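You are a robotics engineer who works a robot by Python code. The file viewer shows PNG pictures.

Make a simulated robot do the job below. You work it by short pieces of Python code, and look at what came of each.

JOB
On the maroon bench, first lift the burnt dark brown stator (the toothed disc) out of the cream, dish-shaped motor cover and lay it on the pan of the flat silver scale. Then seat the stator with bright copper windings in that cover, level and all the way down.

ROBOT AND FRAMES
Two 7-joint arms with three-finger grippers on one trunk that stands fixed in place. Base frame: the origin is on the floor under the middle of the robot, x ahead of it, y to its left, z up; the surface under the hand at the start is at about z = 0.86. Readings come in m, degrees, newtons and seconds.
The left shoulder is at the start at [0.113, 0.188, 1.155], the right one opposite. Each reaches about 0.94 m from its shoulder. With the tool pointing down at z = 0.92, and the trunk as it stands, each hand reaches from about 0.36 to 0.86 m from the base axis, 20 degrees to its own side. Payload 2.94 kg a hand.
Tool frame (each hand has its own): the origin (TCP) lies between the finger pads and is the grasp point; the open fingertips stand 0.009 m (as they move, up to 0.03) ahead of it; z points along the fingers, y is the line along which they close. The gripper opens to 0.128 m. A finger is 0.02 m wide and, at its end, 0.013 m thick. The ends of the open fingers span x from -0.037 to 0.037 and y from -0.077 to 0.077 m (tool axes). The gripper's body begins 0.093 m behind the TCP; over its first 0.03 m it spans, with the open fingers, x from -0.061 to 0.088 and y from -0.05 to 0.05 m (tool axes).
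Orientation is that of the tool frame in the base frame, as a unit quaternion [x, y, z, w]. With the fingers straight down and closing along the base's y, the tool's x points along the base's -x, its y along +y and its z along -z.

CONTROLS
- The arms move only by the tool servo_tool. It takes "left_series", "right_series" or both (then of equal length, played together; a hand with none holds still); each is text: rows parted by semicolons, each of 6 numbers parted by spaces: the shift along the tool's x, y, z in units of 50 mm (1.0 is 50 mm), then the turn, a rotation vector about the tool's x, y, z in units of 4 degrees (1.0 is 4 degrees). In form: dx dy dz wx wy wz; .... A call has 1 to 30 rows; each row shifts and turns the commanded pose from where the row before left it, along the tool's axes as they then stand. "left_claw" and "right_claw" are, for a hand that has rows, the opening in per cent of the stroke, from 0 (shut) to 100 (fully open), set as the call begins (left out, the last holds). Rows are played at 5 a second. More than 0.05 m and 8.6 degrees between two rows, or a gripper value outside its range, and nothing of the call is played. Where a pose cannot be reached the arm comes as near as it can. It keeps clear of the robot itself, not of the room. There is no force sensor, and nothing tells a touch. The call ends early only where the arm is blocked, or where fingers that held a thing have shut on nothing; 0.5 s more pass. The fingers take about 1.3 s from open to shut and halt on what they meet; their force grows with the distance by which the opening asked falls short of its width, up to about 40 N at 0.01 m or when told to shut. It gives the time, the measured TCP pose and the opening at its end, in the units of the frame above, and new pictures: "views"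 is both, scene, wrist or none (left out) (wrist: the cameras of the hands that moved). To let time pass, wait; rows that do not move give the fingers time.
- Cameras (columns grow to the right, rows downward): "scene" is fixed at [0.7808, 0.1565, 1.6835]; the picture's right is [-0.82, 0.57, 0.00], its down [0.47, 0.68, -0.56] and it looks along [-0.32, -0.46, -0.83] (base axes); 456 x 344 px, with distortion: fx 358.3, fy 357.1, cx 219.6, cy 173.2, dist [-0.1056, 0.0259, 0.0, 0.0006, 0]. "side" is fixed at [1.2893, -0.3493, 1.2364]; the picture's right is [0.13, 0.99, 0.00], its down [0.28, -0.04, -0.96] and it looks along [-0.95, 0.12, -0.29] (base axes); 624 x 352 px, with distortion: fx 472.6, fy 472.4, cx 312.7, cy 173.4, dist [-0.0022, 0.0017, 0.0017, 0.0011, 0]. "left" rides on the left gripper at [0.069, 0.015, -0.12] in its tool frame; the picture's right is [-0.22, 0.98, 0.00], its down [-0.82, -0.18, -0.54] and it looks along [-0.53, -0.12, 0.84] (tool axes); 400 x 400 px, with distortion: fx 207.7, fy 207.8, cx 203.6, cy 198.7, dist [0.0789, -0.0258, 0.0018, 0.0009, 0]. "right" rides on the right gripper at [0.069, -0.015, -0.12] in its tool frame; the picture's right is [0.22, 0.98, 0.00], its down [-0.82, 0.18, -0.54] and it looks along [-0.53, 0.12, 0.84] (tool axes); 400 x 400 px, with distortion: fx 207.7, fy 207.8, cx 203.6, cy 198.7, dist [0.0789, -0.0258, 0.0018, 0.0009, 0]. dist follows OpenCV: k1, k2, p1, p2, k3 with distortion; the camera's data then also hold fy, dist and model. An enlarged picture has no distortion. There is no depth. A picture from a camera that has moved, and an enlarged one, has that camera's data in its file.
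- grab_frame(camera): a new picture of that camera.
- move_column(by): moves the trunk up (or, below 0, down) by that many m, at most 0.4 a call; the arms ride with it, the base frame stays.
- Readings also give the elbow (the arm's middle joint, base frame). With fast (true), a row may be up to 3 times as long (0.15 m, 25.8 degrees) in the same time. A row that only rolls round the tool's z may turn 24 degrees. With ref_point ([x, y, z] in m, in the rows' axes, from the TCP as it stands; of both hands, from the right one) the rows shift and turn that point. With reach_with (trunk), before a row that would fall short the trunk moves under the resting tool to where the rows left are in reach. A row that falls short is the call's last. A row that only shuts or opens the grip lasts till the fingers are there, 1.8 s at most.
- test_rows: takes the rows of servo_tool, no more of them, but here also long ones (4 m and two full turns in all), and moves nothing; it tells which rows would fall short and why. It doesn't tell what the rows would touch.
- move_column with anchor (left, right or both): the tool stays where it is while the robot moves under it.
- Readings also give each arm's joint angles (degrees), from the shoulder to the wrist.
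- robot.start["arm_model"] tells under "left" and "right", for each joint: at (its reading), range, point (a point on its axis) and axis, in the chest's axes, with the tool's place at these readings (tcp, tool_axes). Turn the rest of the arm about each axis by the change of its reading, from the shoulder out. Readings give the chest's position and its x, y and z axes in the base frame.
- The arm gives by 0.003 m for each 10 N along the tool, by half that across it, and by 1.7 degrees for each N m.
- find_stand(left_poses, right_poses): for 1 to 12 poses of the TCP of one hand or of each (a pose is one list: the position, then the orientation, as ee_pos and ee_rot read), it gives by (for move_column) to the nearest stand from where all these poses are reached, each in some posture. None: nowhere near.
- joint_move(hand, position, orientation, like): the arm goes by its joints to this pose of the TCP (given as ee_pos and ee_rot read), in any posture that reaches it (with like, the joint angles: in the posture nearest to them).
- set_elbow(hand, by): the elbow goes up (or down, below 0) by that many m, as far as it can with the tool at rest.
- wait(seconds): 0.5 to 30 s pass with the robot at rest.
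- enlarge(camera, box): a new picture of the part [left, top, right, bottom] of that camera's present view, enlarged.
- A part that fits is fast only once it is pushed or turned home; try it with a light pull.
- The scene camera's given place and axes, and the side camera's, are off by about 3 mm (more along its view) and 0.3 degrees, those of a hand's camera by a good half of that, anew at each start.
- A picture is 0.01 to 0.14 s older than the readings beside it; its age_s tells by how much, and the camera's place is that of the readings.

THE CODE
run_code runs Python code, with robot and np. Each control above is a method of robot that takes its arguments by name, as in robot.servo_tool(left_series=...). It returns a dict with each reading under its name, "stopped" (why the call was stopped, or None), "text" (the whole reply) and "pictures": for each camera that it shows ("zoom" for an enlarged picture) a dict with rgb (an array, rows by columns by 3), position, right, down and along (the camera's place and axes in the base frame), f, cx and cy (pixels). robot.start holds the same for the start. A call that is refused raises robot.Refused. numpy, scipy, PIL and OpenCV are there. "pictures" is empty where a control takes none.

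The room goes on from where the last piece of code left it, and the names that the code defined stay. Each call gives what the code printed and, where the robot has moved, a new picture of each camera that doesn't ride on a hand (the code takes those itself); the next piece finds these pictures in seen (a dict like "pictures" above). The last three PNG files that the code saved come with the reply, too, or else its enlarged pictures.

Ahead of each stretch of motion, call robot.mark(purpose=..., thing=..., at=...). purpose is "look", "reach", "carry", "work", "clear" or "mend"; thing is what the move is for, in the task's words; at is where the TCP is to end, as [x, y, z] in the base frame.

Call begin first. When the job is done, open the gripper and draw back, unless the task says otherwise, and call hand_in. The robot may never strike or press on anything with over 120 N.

Request:
begin()

```text
The code runs in /workdir/runs/start0.
time_s: 0.0
left_ee_pos: [0.4876, -0.0185, 1.1678]
left_ee_rot: [0.0, 1.0, 0.0, 0.0]
left_gripper_width: 0.1283
left_joint angles: [131.7, 49.4, -54.2, 100.7, -68.7, 113.2, -91.8]
left_elbow: [0.4494, 0.2856, 1.2601]
right_ee_pos: [0.378, -0.4217, 1.1356]
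right_ee_rot: [0.001, 1.0, 0.0, 0.0]
right_gripper_width: 0.1279
right_joint angles: [68.1, 146.2, -35.1, 115.4, 135.6, -82.8, 7.7]
right_elbow: [0.0379, -0.445, 1.3946]
trunk travel left (down, up): [-0.352, 0.196]
chest position: [0.0643, 0.0, 1.1464]
chest axes: [[0.8487, -0.0002, -0.5289], [0.0002, 1.0, 0.0], [0.5289, -0.0001, 0.8487]]
at 0 s; pictures: scene, side
```

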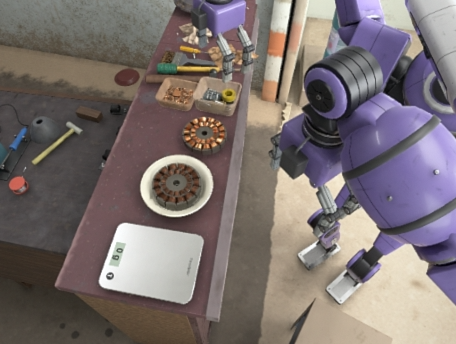

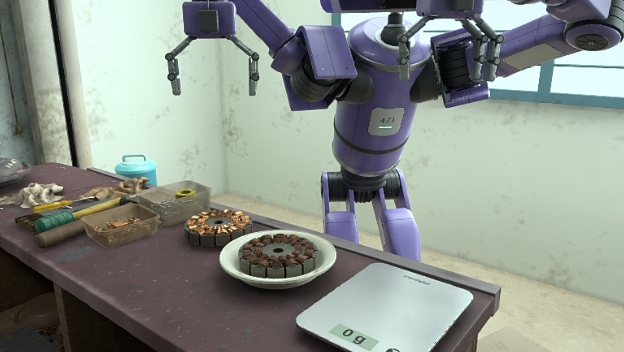

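```python
import json
print(robot.start.keys())
print(robot.start['text'])
print(robot.start['arm_model'])
for k,p in robot.start['pictures'].items():
    print(k,{a:b for a,b in p.items() if a!='rgb'})
z1=robot.enlarge(camera='scene',box=[130,140,225,230])
z2=robot.enlarge(camera='side',box=[205,205,345,305])
z3=robot.enlarge(camera='side',box=[170,190,270,260])
for z in (z1,z2,z3):
    p=z['pictures']['zoom'];print({a:b for a,b in p.items() if a!='rgb'},p['rgb'].shape)
```

```text
dict_keys(['stopped', 'text', 'time_s', 'left_ee_pos', 'left_ee_rot', 'left_gripper_width', 'left_joint angles', 'left_elbow', 'right_ee_pos', 'right_ee_rot', 'right_gripper_width', 'right_joint angles', 'right_elbow', 'trunk travel left (down, up)', 'chest position', 'chest axes', 'pictures', 'arm_model'])
time_s: 0.0
left_ee_pos: [0.4876, -0.0185, 1.1678]
left_ee_rot: [0.0, 1.0, 0.0, 0.0]
left_gripper_width: 0.1283
left_joint angles: [131.7, 49.4, -54.2, 100.7, -68.7, 113.2, -91.8]
left_elbow: [0.4494, 0.2856, 1.2601]
right_ee_pos: [0.378, -0.4217, 1.1356]
right_ee_rot: [0.001, 1.0, 0.0, 0.0]
right_gripper_width: 0.1279
right_joint angles: [68.1, 146.2, -35.1, 115.4, 135.6, -82.8, 7.7]
right_elbow: [0.0379, -0.445, 1.3946]
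trunk travel left (down, up): [-0.352, 0.196]
chest position: [0.0643, 0.0, 1.1464]
chest axes: [[0.8487, -0.0002, -0.5289], [0.0002, 1.0, 0.0], [0.5289, -0.0001, 0.8487]]
{'left': {'at': [131.69, 49.36, -54.24, 100.74, -68.65, 113.17, -91.84], 'range': [[-66.0, 170.0], [-23.0, 147.0], [-147.0, 147.0], [2.0, 144.0], [-164.0, 164.0], [-115.0, 115.0], [-172.0, 172.0]], 'point': [[0.02, 0.1256, 0.0], [0.0361, 0.188, 0.0343], [0.1051, 0.2253, 0.1102], [0.2641, 0.2854, 0.3026], [0.2635, 0.192, 0.3645], [0.2218, -0.0178, 0.4446], [0.2509, -0.0179, 0.3979]], 'axis': [[0.0, -0.9553, -0.2955], [-0.6651, -0.2207, 0.7134], [-0.632, -0.3424, -0.6952], [0.7721, -0.3546, -0.5273], [0.1826, 0.9186, -0.3504], [0.848, 0.0332, 0.529], [-0.5293, 0.0006, 0.8485]], 'slides': [False, False, False, False, False, False, False], 'tcp': [0.3478, -0.018, 0.2426], 'tool_axes': [[-0.8485, -0.0011, -0.5293], [-0.0007, 1.0, -0.0011], [0.5293, -0.0006, -0.8485]]}, 'right': {'at': [68.1, 146.24, -35.14, 115.36, 135.63, -82.76, 7.75], 'range': [[-66.0, 170.0], [-23.0, 147.0], [-147.0, 147.0], [2.0, 144.0], [-164.0, 164.0], [-115.0, 115.0], [-172.0, 172.0]], 'point': [[0.02, -0.1256, 0.0], [0.04, -0.1946, 0.0129], [-0.0238, -0.268, 0.0625], [-0.1502, -0.4447, 0.1992], [-0.0603, -0.4517, 0.2655], [0.1455, -0.4213, 0.36], [0.1746, -0.4213, 0.3133]], 'axis': [[0.0, -0.9553, 0.2955], [-0.373, -0.2742, -0.8864], [-0.5845, -0.6725, 0.454], [-0.3746, 0.72, 0.5842], [0.9007, 0.1331, 0.4135], [0.1139, -0.991, 0.0708], [0.5293, 0.0002, -0.8484]], 'slides': [False, False, False, False, False, False, False], 'tcp': [0.2715, -0.4213, 0.1581], 'tool_axes': [[-0.8484, 0.0007, -0.5293], [0.0005, 1.0, 0.0006], [0.5293, 0.0002, -0.8484]]}}
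scene {'position': array([0.7808, 0.1565, 1.6835]), 'right': array([-0.8203,  0.572 ,  0.    ]), 'down': array([ 0.4733,  0.6787, -0.5616]), 'along': array([-0.3212, -0.4607, -0.8274]), 'f': 358.3, 'cx': 219.6, 'cy': 173.2, 'fy': 357.1, 'dist': array([-0.1056,  0.0259,  0.    ,  0.0006,  0.    ]), 'model': 'radial', 'age_s': 0.117}
right {'position': array([ 0.3088, -0.4371,  1.2572]), 'right': array([-2.140e-01,  9.768e-01,  9.000e-04]), 'down': array([0.8221, 0.1796, 0.5404]), 'along': array([ 0.5277,  0.1164, -0.8414]), 'f': 207.7, 'cx': 203.6, 'cy': 198.7, 'fy': 207.8, 'dist': array([ 0.0789, -0.0258,  0.0018,  0.0009,  0.    ]), 'model': 'radial', 'age_s': 0.096}
left {'position': array([ 0.4185, -0.003 ,  1.2874]), 'right': array([2.148e-01, 9.767e-01, 5.000e-04]), 'down': array([ 0.8211, -0.1809,  0.5413]), 'along': array([ 0.5288, -0.1159, -0.8408]), 'f': 207.7, 'cx': 203.6, 'cy': 198.7, 'fy': 207.8, 'dist': array([ 0.0789, -0.0258,  0.0018,  0.0009,  0.    ]), 'model': 'radial', 'age_s': 0.099}
side {'position': array([ 1.2893, -0.3493,  1.2364]), 'right': array([0.1253, 0.9921, 0.    ]), 'down': array([ 0.2847, -0.036 , -0.9579]), 'along': array([-0.9504,  0.12  , -0.2869]), 'f': 472.6, 'cx': 312.7, 'cy': 173.4, 'fy': 472.4, 'dist': array([-0.0022,  0.0017,  0.0017,  0.0011,  0.    ]), 'model': 'radial', 'age_s': 0.096}
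{'position': array([0.7808, 0.1565, 1.6835]), 'right': array([-0.8203,  0.572 ,  0.    ]), 'down': array([ 0.4733,  0.6787, -0.5616]), 'along': array([-0.3212, -0.4607, -0.8274]), 'f': 1364.5, 'cx': 390.1, 'cy': 127.7, 'age_s': 0.117} (347, 456, 3)
{'position': array([ 1.2893, -0.3493,  1.2364]), 'right': array([0.1253, 0.9921, 0.    ]), 'down': array([ 0.2847, -0.036 , -0.9579]), 'along': array([-0.9504,  0.12  , -0.2869]), 'f': 1654.8, 'cx': 444.0, 'cy': -110.6, 'age_s': 0.096} (350, 624, 3)
{'position': array([ 1.2893, -0.3493,  1.2364]), 'right': array([0.1253, 0.9921, 0.    ]), 'down': array([ 0.2847, -0.036 , -0.9579]), 'along': array([-0.9504,  0.12  , -0.2869]), 'f': 2361.3, 'cx': 775.4, 'cy': -82.6, 'age_s': 0.096} (350, 624, 3)
at 0 s; pictures: 002_zoom.png, 003_zoom.png, 004_zoom.png
```

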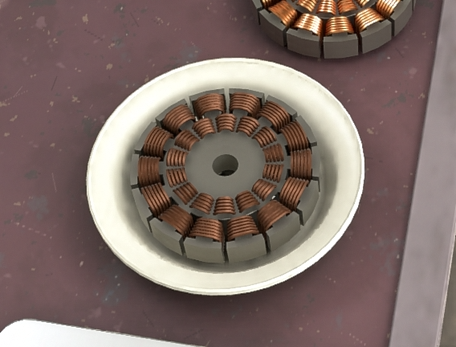

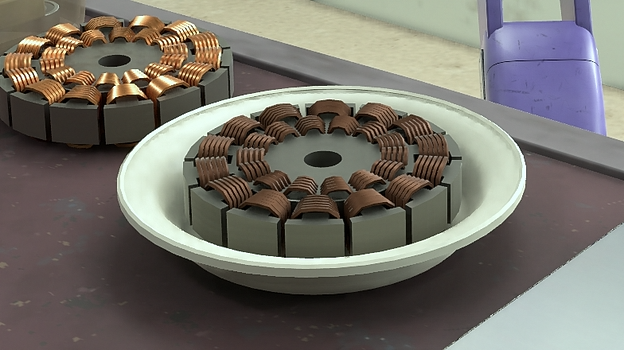

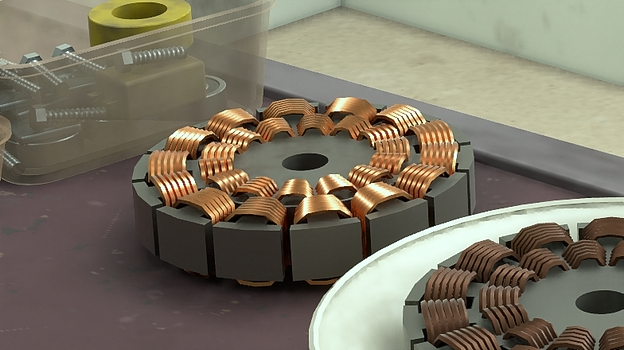

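```python
from PIL import Image
import cv2
def save(p,name,s=1):
    im=Image.fromarray(p['rgb'])
    if s!=1: im=im.resize((int(im.width*s),int(im.height*s)),Image.LANCZOS)
    im.save(name)
save(robot.start['pictures']['left'],'l0.png',2)
save(robot.start['pictures']['right'],'r0.png',2)
save(robot.start['pictures']['scene'],'s0.png',2)
```

```text
at 0 s; pictures: l0.png, r0.png, s0.png
```

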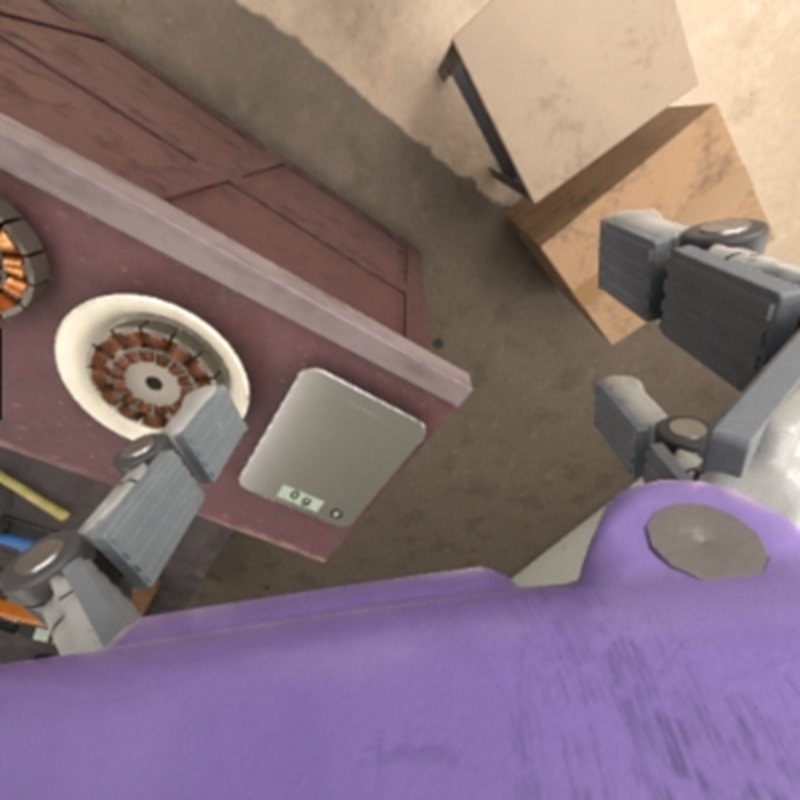

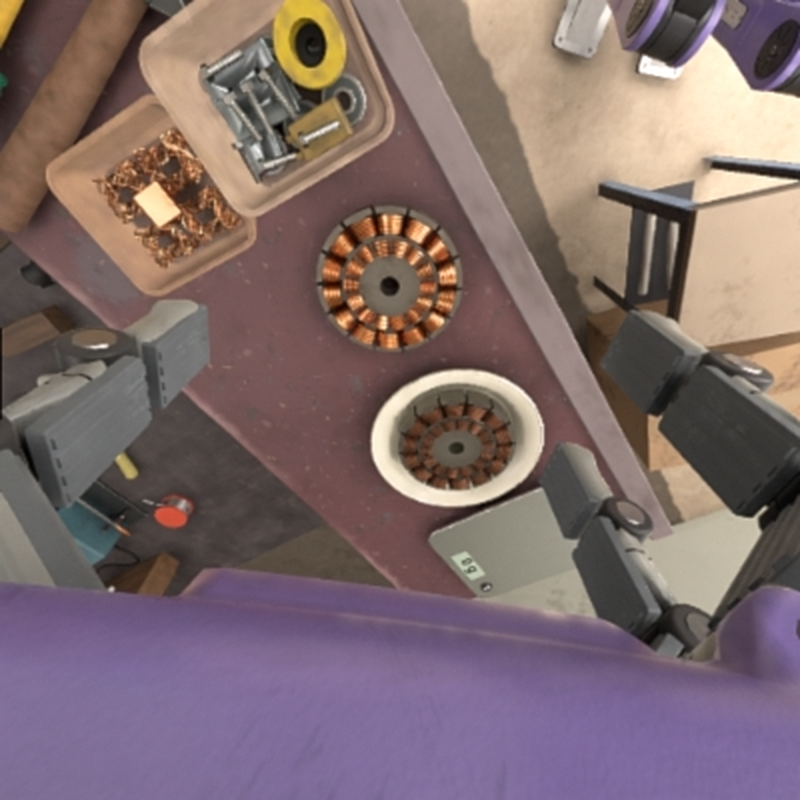

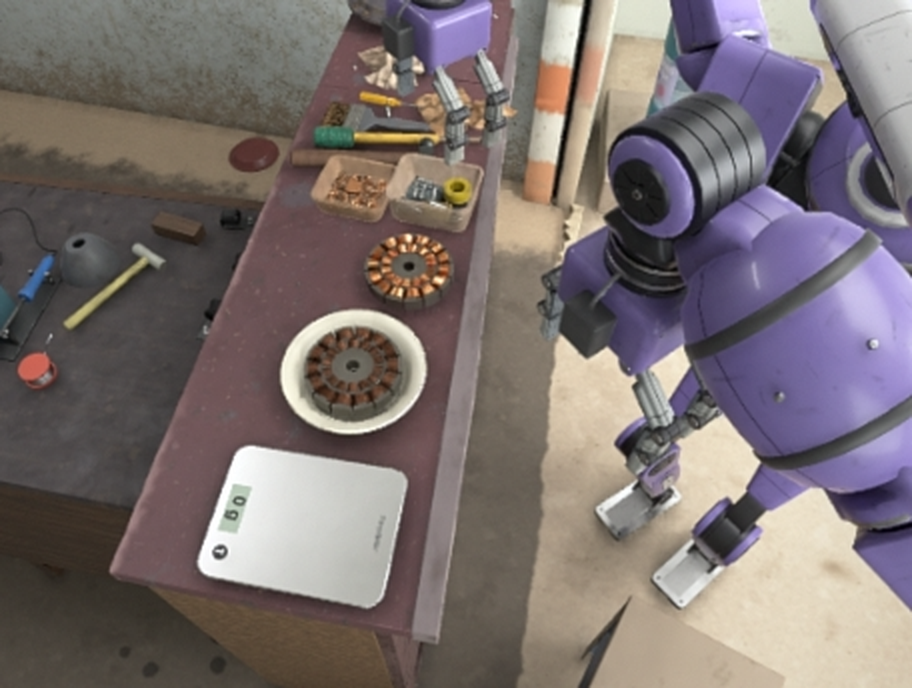

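```python
def ray(p,u,v):
    x=(u-p['cx'])/p['f']; y=(v-p['cy'])/p.get('fy',p['f'])
    if 'dist' in p and p['dist'] is not None:
        K=np.array([[p['f'],0,p['cx']],[0,p.get('fy',p['f']),p['cy']],[0,0,1]])
        x,y=cv2.undistortPoints(np.array([[[u,v]]],float),K,np.array(p['dist'],float))[0,0]
    d=np.array(p['along'])+x*np.array(p['right'])+y*np.array(p['down'])
    return np.array(p['position']),d/np.linalg.norm(d)
def proj(p,X):
    X=np.atleast_2d(X)-np.array(p['position'])
    x=X@p['right'];y=X@p['down'];z=X@p['along'];x=x/z;y=y/z
    if 'dist' in p:
        k1,k2,p1,p2,k3=p['dist'];r2=x*x+y*y;k=1+k1*r2+k2*r2*r2+k3*r2**3
        x,y=x*k+2*p1*x*y+p2*(r2+2*x*x),y*k+p1*(r2+2*y*y)+2*p2*x*y
    return np.stack([p['cx']+p['f']*x,p['cy']+p.get('fy',p['f'])*y],1)
def tri(obs):
    A=np.zeros((3,3));b=np.zeros(3);R=[]
    for p,u,v in obs:
        o,d=ray(p,u,v);M=np.eye(3)-np.outer(d,d);A+=M;b+=M@o;R.append((o,M))
    X=np.linalg.solve(A,b)
    return X,[round(float(np.linalg.norm(M@(X-o))),4) for o,M in R]
def onz(p,u,v,z):
    o,d=ray(p,u,v);return o+d*(z-o[2])/d[2]
def zoom(cam,box): return robot.enlarge(camera=cam,box=box)['pictures']['zoom']
Z1,Z2,Z3=[z['pictures']['zoom'] for z in (z1,z2,z3)]
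Z4=zoom('right',[178,170,278,270])
Z5=zoom('right',[150,95,240,185])
Z6=zoom('left',[20,130,130,240])
for i,z in enumerate((Z4,Z5,Z6)): save(z,f'a{i}.png',2);print(z['rgb'].shape)
```

```text
(400, 400, 3)
(400, 400, 3)
(400, 400, 3)
at 0 s; pictures: a0.png, a1.png, a2.png
```

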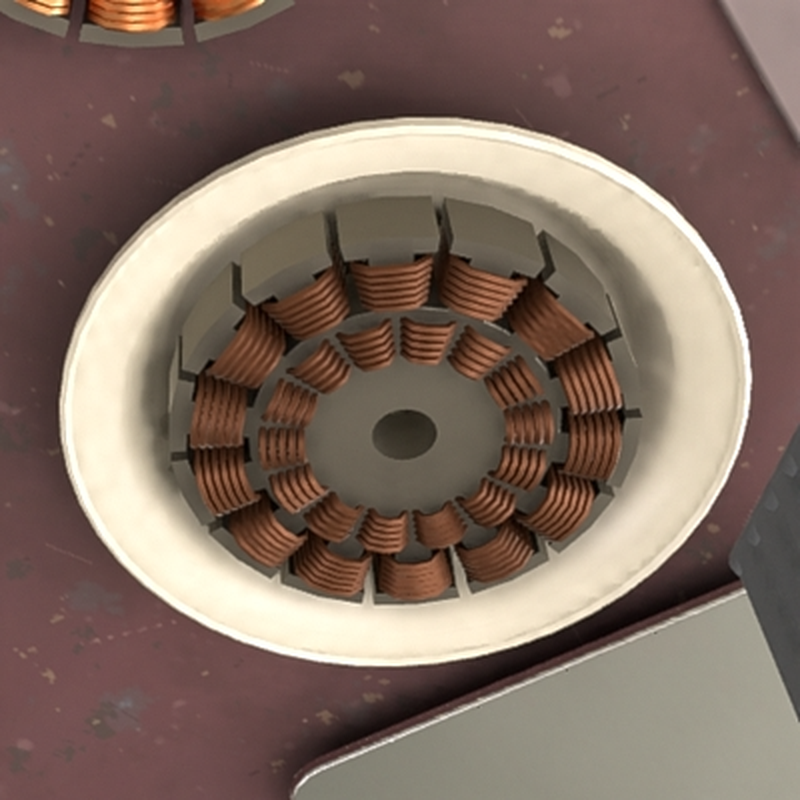

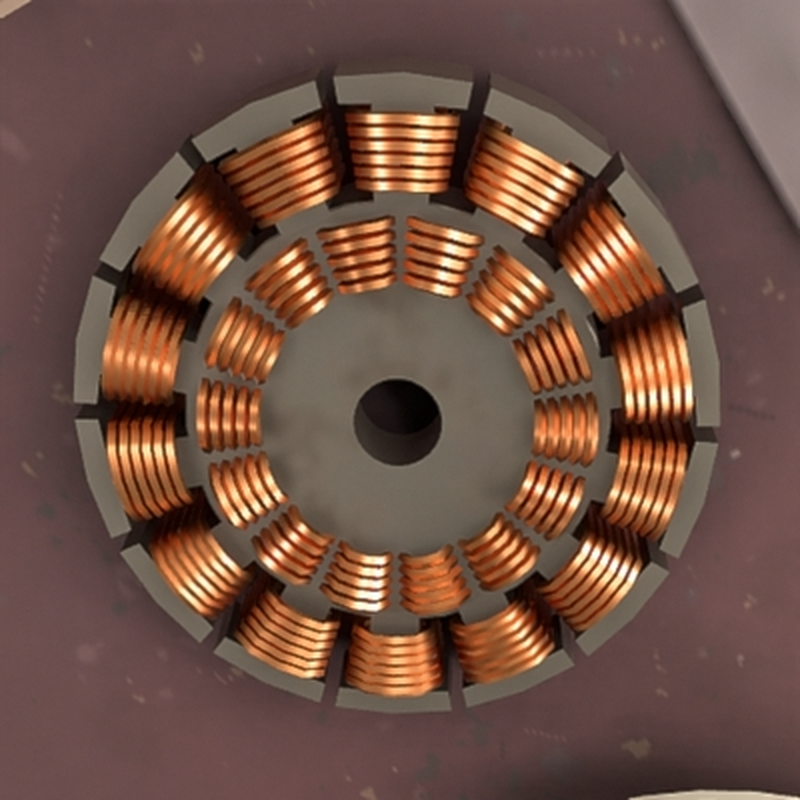

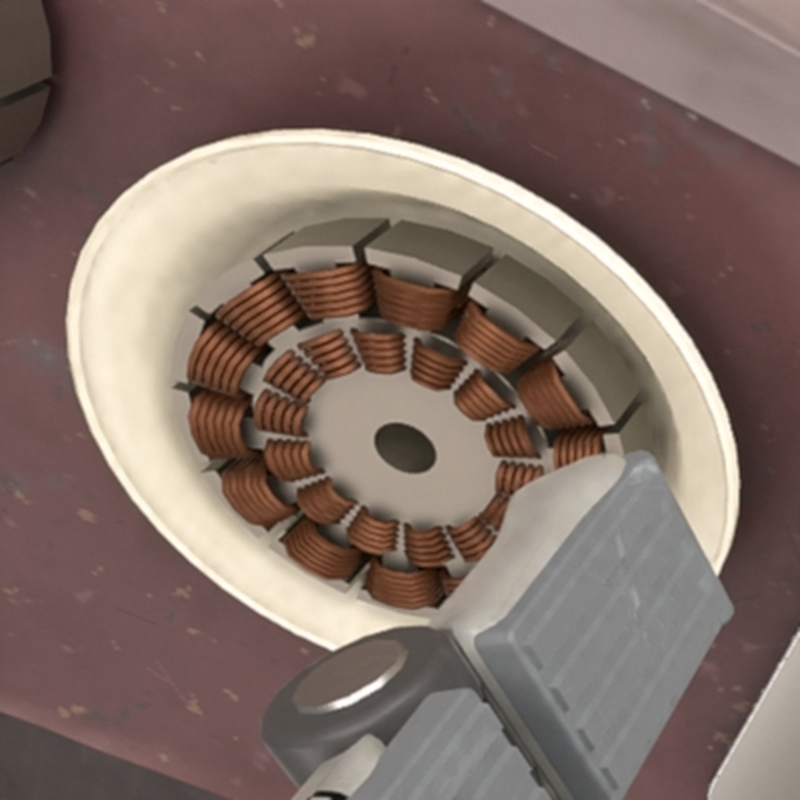

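```python
h=lambda u:(u+.5)/2-.5
Xo,e=tri([(Z1,225.5,165.3),(Z2,322.5,159),(Z4,h(404.5),h(434)),(Z6,h(405),h(447.5))]);print(Xo,e)
print(tri([(Z4,h(404.5),h(434)),(Z6,h(405),h(447.5))]))
print(tri([(Z1,225.5,165.3),(Z2,322.5,159)]))
Xn,e=tri([(Z3,305,162),(Z5,h(398),h(421.5)),(robot.start['pictures']['scene'],204.3,132.3)]);print(Xn,e)
for u,v in [(76,405),(718,440),(400,712),(403,73),(122,540),(694,285)]:
    X=onz(Z5,h(u),h(v),Xn[2]);print(X,np.linalg.norm(X-onz(Z5,h(398),h(421.5),Xn[2])))
for u,v in [(171,455),(640,415),(410,603),(390,250)]:
    X=onz(Z4,h(u),h(v),Xo[2]);print(X,np.linalg.norm(X-onz(Z4,h(404.5),h(434),Xo[2])))
```

```text
[ 0.58742898 -0.31861216  0.89690899] [0.0022, 0.0013, 0.0011, 0.0012]
(array([ 0.58892483, -0.31885086,  0.89529041]), [0.0005, 0.0005])
(array([ 0.5861761 , -0.3188094 ,  0.89648334]), [0.0016, 0.0016])
[ 0.42756848 -0.42652259  0.88736212] [0.0041, 0.0005, 0.0037]
[ 0.43830971 -0.49099322  0.88736212] 0.06489125586788935
[ 0.41757865 -0.36257058  0.88736212] 0.0651946381733307
[ 0.49176206 -0.41402023  0.88736212] 0.06530367141301674
[ 0.36383942 -0.43850776  0.88736212] 0.06494875946110283
[ 0.46489796 -0.4787082   0.88736212] 0.06369360531333006
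[ 0.38897317 -0.3758413   0.88736212] 0.06416964117953226
[ 0.60942784 -0.38105047  0.89690899] 0.06518235148041787
[ 0.5679488  -0.25803266  0.89690899] 0.06464250679810464
[ 0.65036401 -0.29988304  0.89690899] 0.06512575747226879
[ 0.53027282 -0.33991302  0.89690899] 0.06148125456519688
at 0 s; pictures: none, as the robot has not moved
```

```python
Z7=zoom('side',[150,0,280,110])
Z8=zoom('side',[385,0,515,100])
Z9=zoom('scene',[175,110,235,160])
for i,z in enumerate((Z7,Z8,Z9)): save(z,f'a{i}.png',2);print(z['rgb'].shape,z['f'])
```

```text
(350, 624, 3) 1496.6
(350, 624, 3) 1649.4
(347, 456, 3) 2464.5
at 0 s; pictures: a0.png, a1.png, a2.png
```

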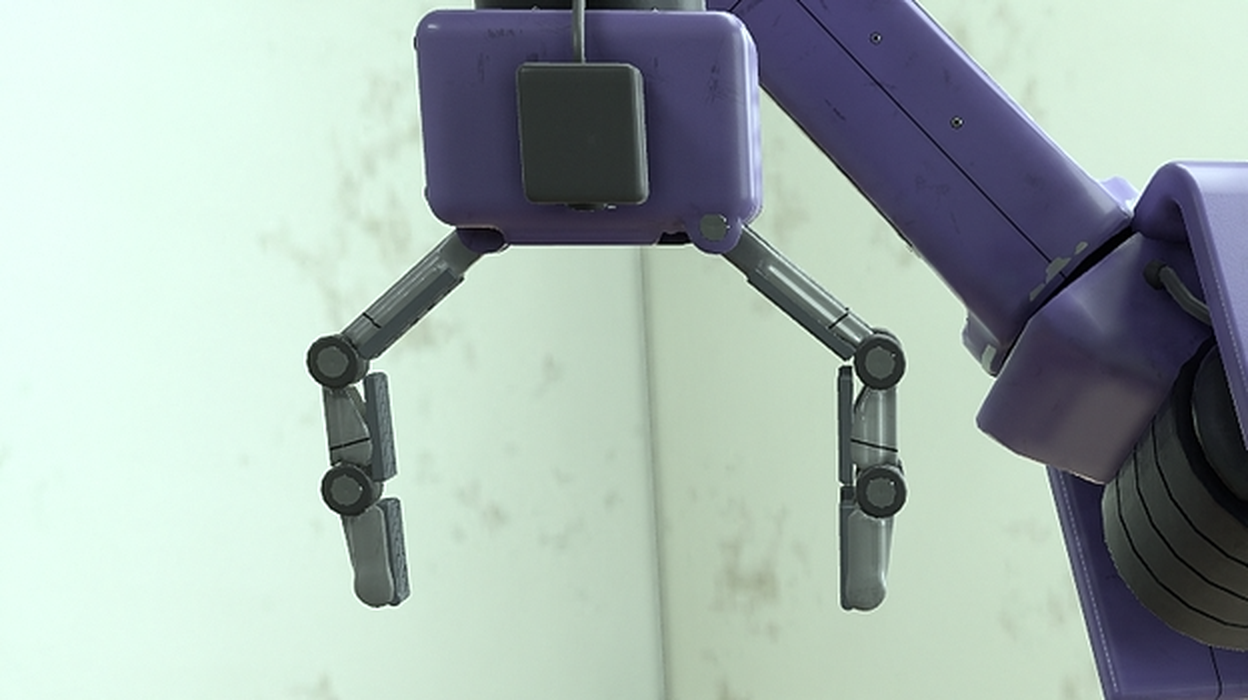

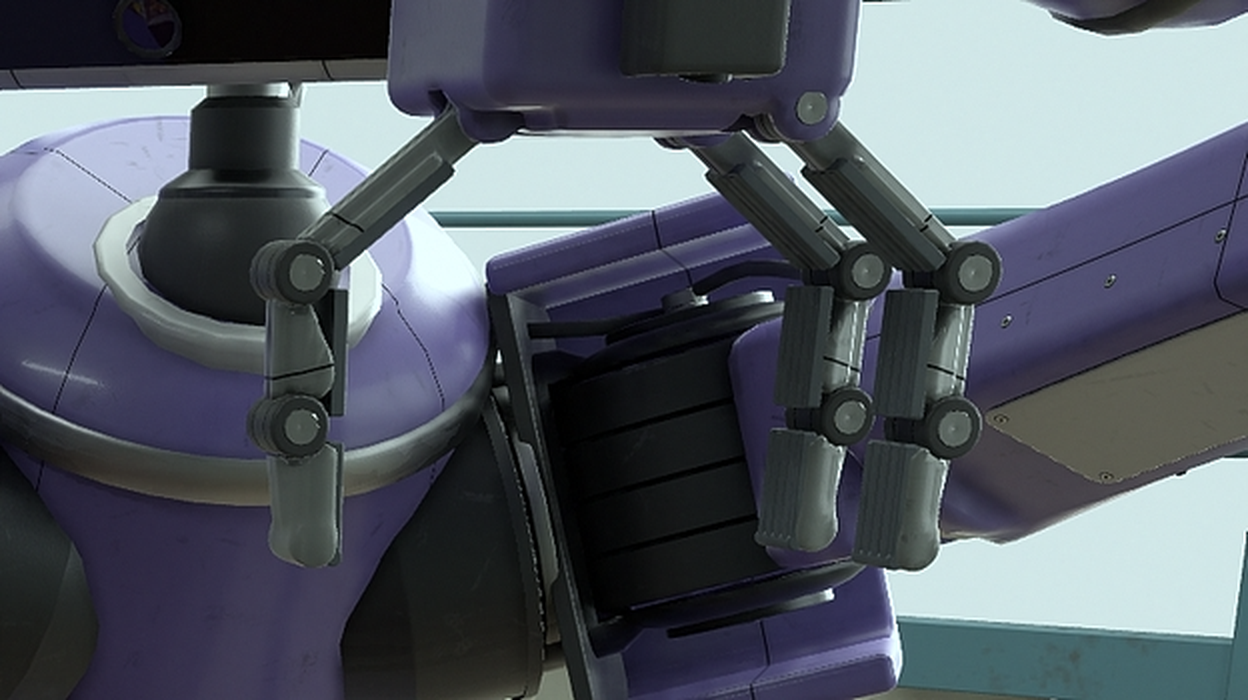

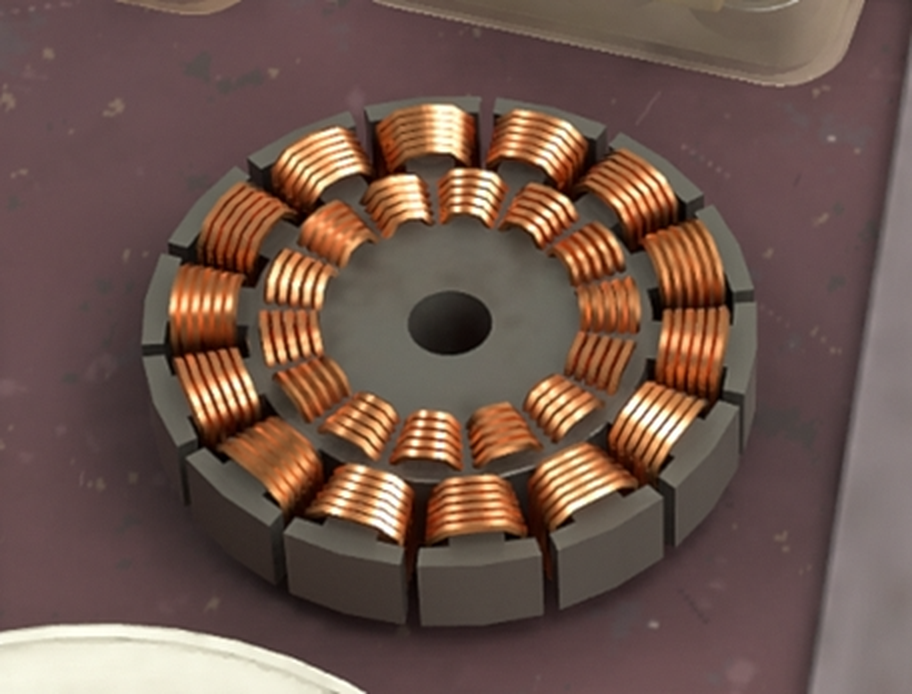

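```python
F1=zoom('right',[50,140,120,210])
F2=zoom('right',[290,145,360,215])
F3=zoom('right',[255,210,325,280])
for i,z in enumerate((F1,F2,F3)): save(z,f'a{i}.png',2);print(z['rgb'].shape,z['f'],z['cx'],z['cy'],z['position'])
```

```text
(400, 400, 3) 1204.1 870.1 335.4 [ 0.3088 -0.4371  1.2572]
(400, 400, 3) 1206.9 -485.1 307.0 [ 0.3088 -0.4371  1.2572]
(400, 400, 3) 1205.5 -290.4 -63.3 [ 0.3088 -0.4371  1.2572]
at 0 s; pictures: a0.png, a1.png, a2.png
```

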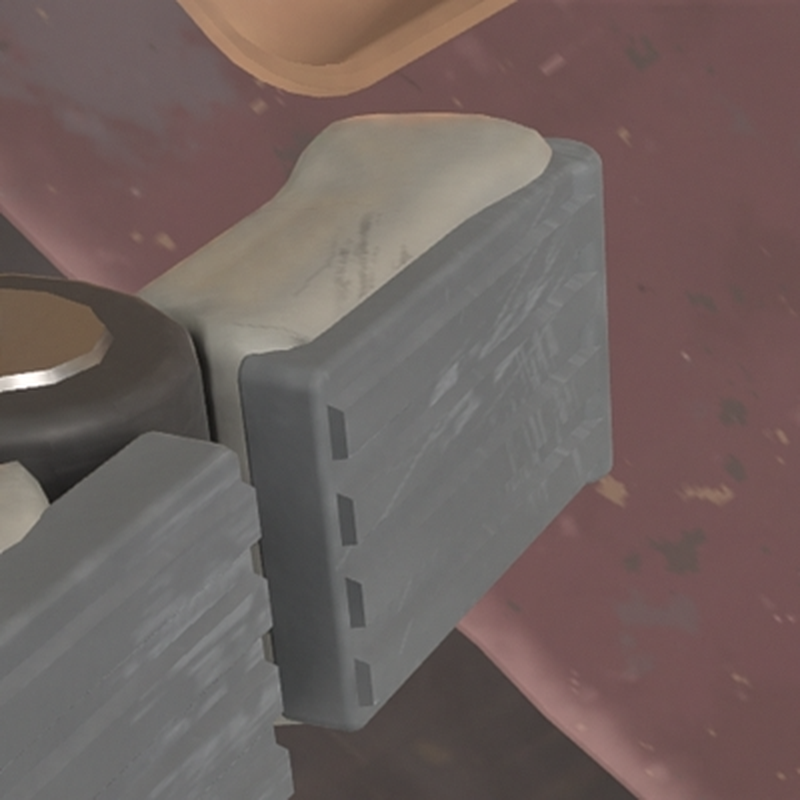

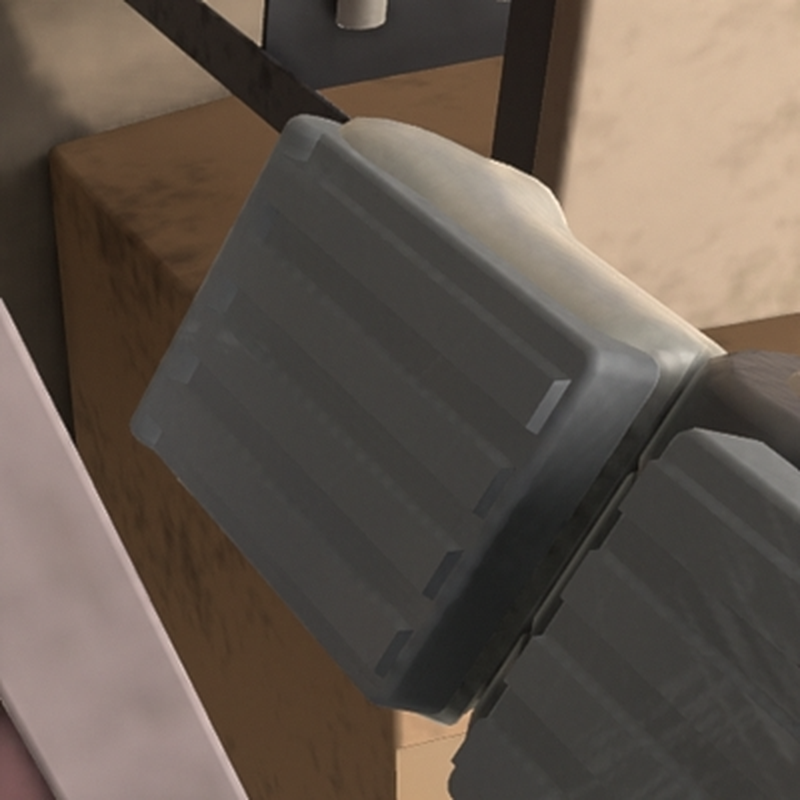

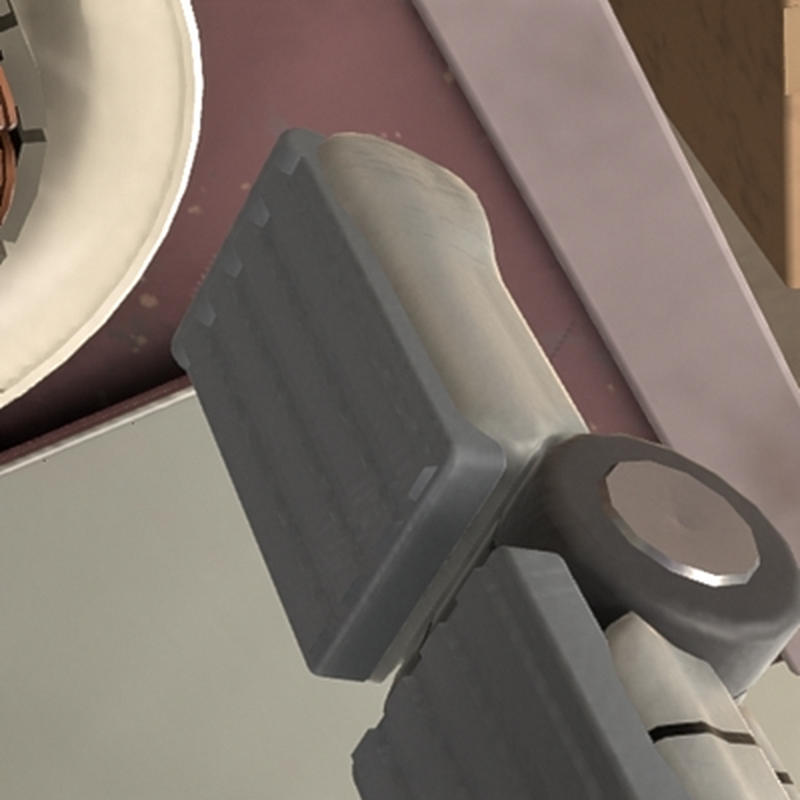

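```python
from scipy.spatial.transform import Rotation as Rot
from scipy.optimize import least_squares
np.set_printoptions(precision=4,suppress=True)
P0=np.array(robot.start['right_ee_pos']);R0=Rot.from_quat(robot.start['right_ee_rot'])
def toolray(p,u,v,P,R):
    o,d=ray(p,u,v);return R.inv().apply(o-P),R.inv().apply(d)
for nm,p,u,v in [('s+',F1,600,150),('s-',F1,613,474),('a+',F2,288,118),('a-',F2,128,430),('b+',F3,284,130),('b-',F3,169,350)]:
    o,d=toolray(p,h(u),h(v),P0,R0)
    print(nm,o,o+d*(0.009-o[2])/d[2], o+d*(np.sign(d[1])*0.064-o[1])/d[1])
# side view of right hand
for nm,u,v,x in [('single near',400,600,0.388),('single far',410,592,0.368),('two',840,604,0.41)]:
    o,d=ray(Z7,h(u),h(v));X=o+d*(x-o[0])/d[0];print(nm,X,X-P0)
# cover outline masks
def outline(p):
    im=p['rgb'].astype(int);m=((im.min(2)>150)&(im[...,1]>=im[...,2]+3)).astype(np.uint8)
    n,l,st,_=cv2.connectedComponentsWithStats(m);k=1+np.argmax(st[1:,4])
    c=max(cv2.findContours((l==k).astype(np.uint8),cv2.RETR_EXTERNAL,cv2.CHAIN_APPROX_NONE)[0],key=len)[:,0]
    return c
ZA=zoom('side',[215,225,340,295])
ZB=zoom('scene',[136,150,218,222])
save(ZA,'a0.png',2);save(ZB,'a1.png',2)
ZC=zoom('scene',[90,210,215,315]);save(ZC,'a2.png',2)
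```

```text
s+ [ 0.0692 -0.0155 -0.1216] [ 0.0076 -0.0679  0.009 ] [ 0.0122 -0.064  -0.0007]
s- [ 0.0692 -0.0155 -0.1216] [-0.0136 -0.0678  0.009 ] [-0.0075 -0.064  -0.0005]
a+ [ 0.0692 -0.0155 -0.1216] [0.0354 0.0652 0.009 ] [0.036 0.064 0.007]
a- [ 0.0692 -0.0155 -0.1216] [0.0149 0.0655 0.009 ] [0.0159 0.064  0.0065]
b+ [ 0.0692 -0.0155 -0.1216] [-0.0204  0.0656  0.009 ] [-0.0186  0.064   0.0065]
b- [ 0.0692 -0.0155 -0.1216] [-0.0416  0.0657  0.009 ] [-0.0393  0.064   0.0063]
single near [ 0.388  -0.4836  1.1266] [ 0.01   -0.0619 -0.009 ]
single far [ 0.368  -0.4835  1.1264] [-0.01   -0.0618 -0.0092]
two [ 0.41   -0.3564  1.1262] [ 0.032   0.0653 -0.0094]
at 0 s; pictures: a0.png, a1.png, a2.png
```

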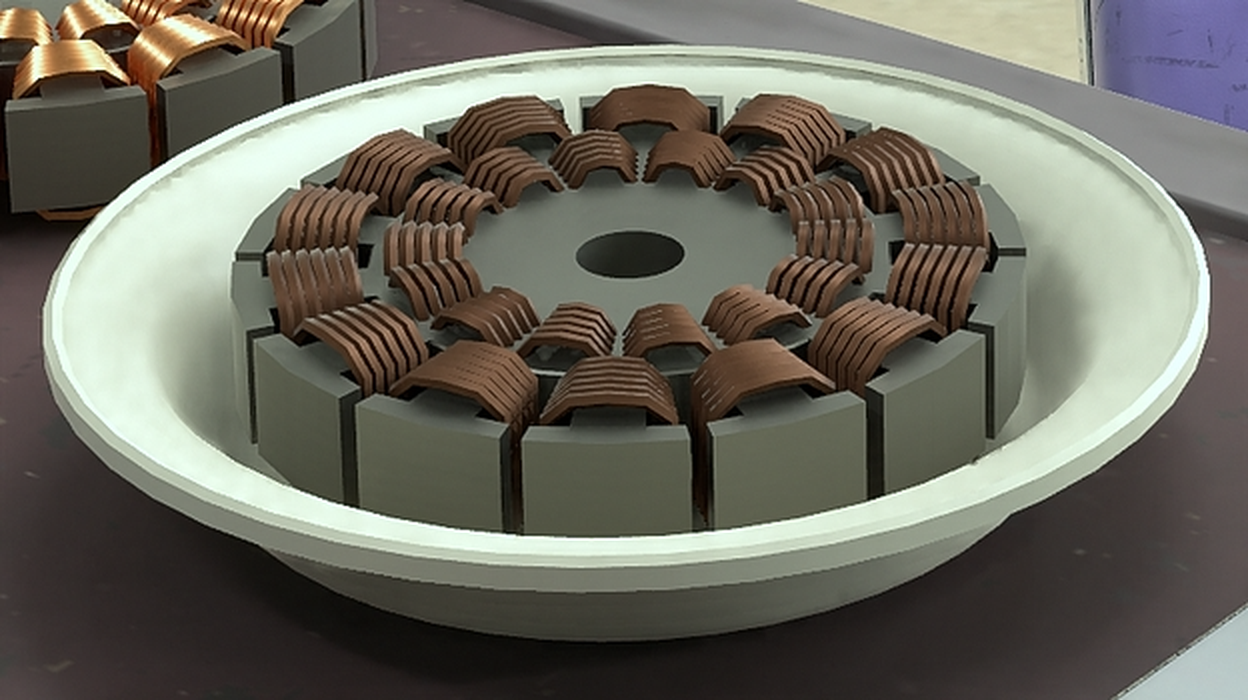

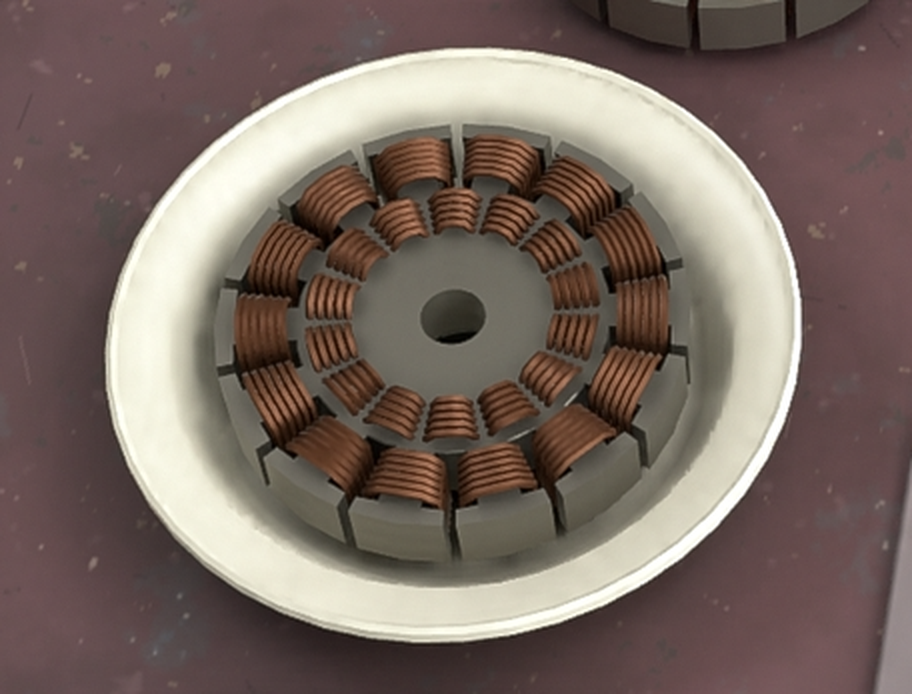

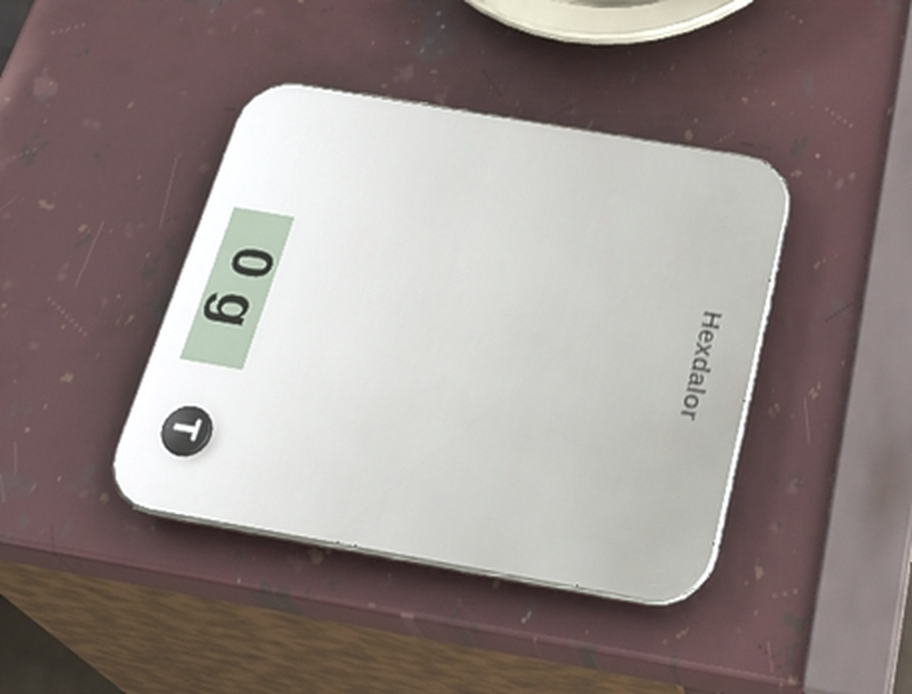

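```python
ZD=zoom('side',[285,255,485,352]);save(ZD,'a0.png',2)
ZE=zoom('left',[112,170,220,278]);save(ZE,'a1.png',2)
ZF=zoom('right',[205,235,275,305]);save(ZF,'a2.png',2)
for nm,p,pts,X0 in [('ZA',ZA,[(522,431),(688,431),(712,427),(866,399),(884,391),(985,336),(356,404),(501,431),(256,343),(339,397),(246,335),(233,262),(994,327),(1027,256)],Xo),
   ('Z5',Z5,[(335,77),(473,81),(490,85),(609,153),(694,285),(700,302),(718,426),(717,443),(675,558),(667,571),(581,654),(568,661),(466,708),(449,711),(335,707),(320,704),(214,655),(203,645),(124,553),(116,540),(76,420),(75,403),(93,277),(100,262),(181,152),(192,141),(316,80)],Xn)]:
    c=onz(p,h(630),h(254),X0[2]) if nm=='ZA' else onz(p,h(398),h(421.5),X0[2])
    for u,v in pts:
        d=onz(p,h(u),h(v),X0[2])-c;print(nm,u,v,round(np.linalg.norm(d),4),round(np.degrees(np.arctan2(d[1],d[0])),1),round(np.degrees(np.arctan2(d[1],d[0]))%(360/14),1))
```

```text
ZA 522 431 0.0613 -18.5 7.2
ZA 688 431 0.0615 5.0 5.0
ZA 712 427 0.0611 8.5 8.5
ZA 866 399 0.0636 31.1 5.4
ZA 884 391 0.0634 34.5 8.8
ZA 985 336 0.0645 56.1 4.7
ZA 356 404 0.064 -43.6 7.8
ZA 501 431 0.062 -21.4 4.4
ZA 256 343 0.0643 -68.0 9.1
ZA 339 397 0.064 -46.9 4.5
ZA 246 335 0.0648 -71.0 6.2
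ZA 233 262 0.0641 -94.6 8.3
ZA 994 327 0.0645 59.1 7.7
ZA 1027 256 0.0645 82.2 5.0
Z5 335 77 0.065 -158.7 21.3
Z5 473 81 0.0654 178.9 24.6
Z5 490 85 0.0655 176.1 21.8
Z5 609 153 0.0654 153.8 25.2
Z5 694 285 0.0642 127.2 24.3
Z5 700 302 0.0642 124.0 21.2
Z5 718 426 0.0649 101.5 24.4
Z5 717 443 0.0651 98.4 21.3
Z5 675 558 0.0648 75.5 24.1
Z5 667 571 0.0648 72.6 21.2
Z5 581 654 0.0642 49.3 23.6
Z5 568 661 0.064 46.4 20.7
Z5 466 708 0.0657 24.3 24.3
Z5 449 711 0.0658 20.9 20.9
Z5 335 707 0.0659 -1.2 24.6
Z5 320 704 0.066 -4.1 21.6
Z5 214 655 0.066 -26.3 25.1
Z5 203 645 0.0656 -29.1 22.3
Z5 124 553 0.0648 -51.9 25.2
Z5 116 540 0.0649 -54.8 22.4
Z5 76 420 0.0652 -77.9 24.9
Z5 75 403 0.0651 -81.0 21.9
Z5 93 277 0.0651 -103.6 25.0
Z5 100 262 0.0649 -106.5 22.1
Z5 181 152 0.0647 -130.0 24.3
Z5 192 141 0.065 -132.6 21.7
Z5 316 80 0.0652 -155.6 24.4
at 0 s; pictures: a0.png, a1.png, a2.png
```

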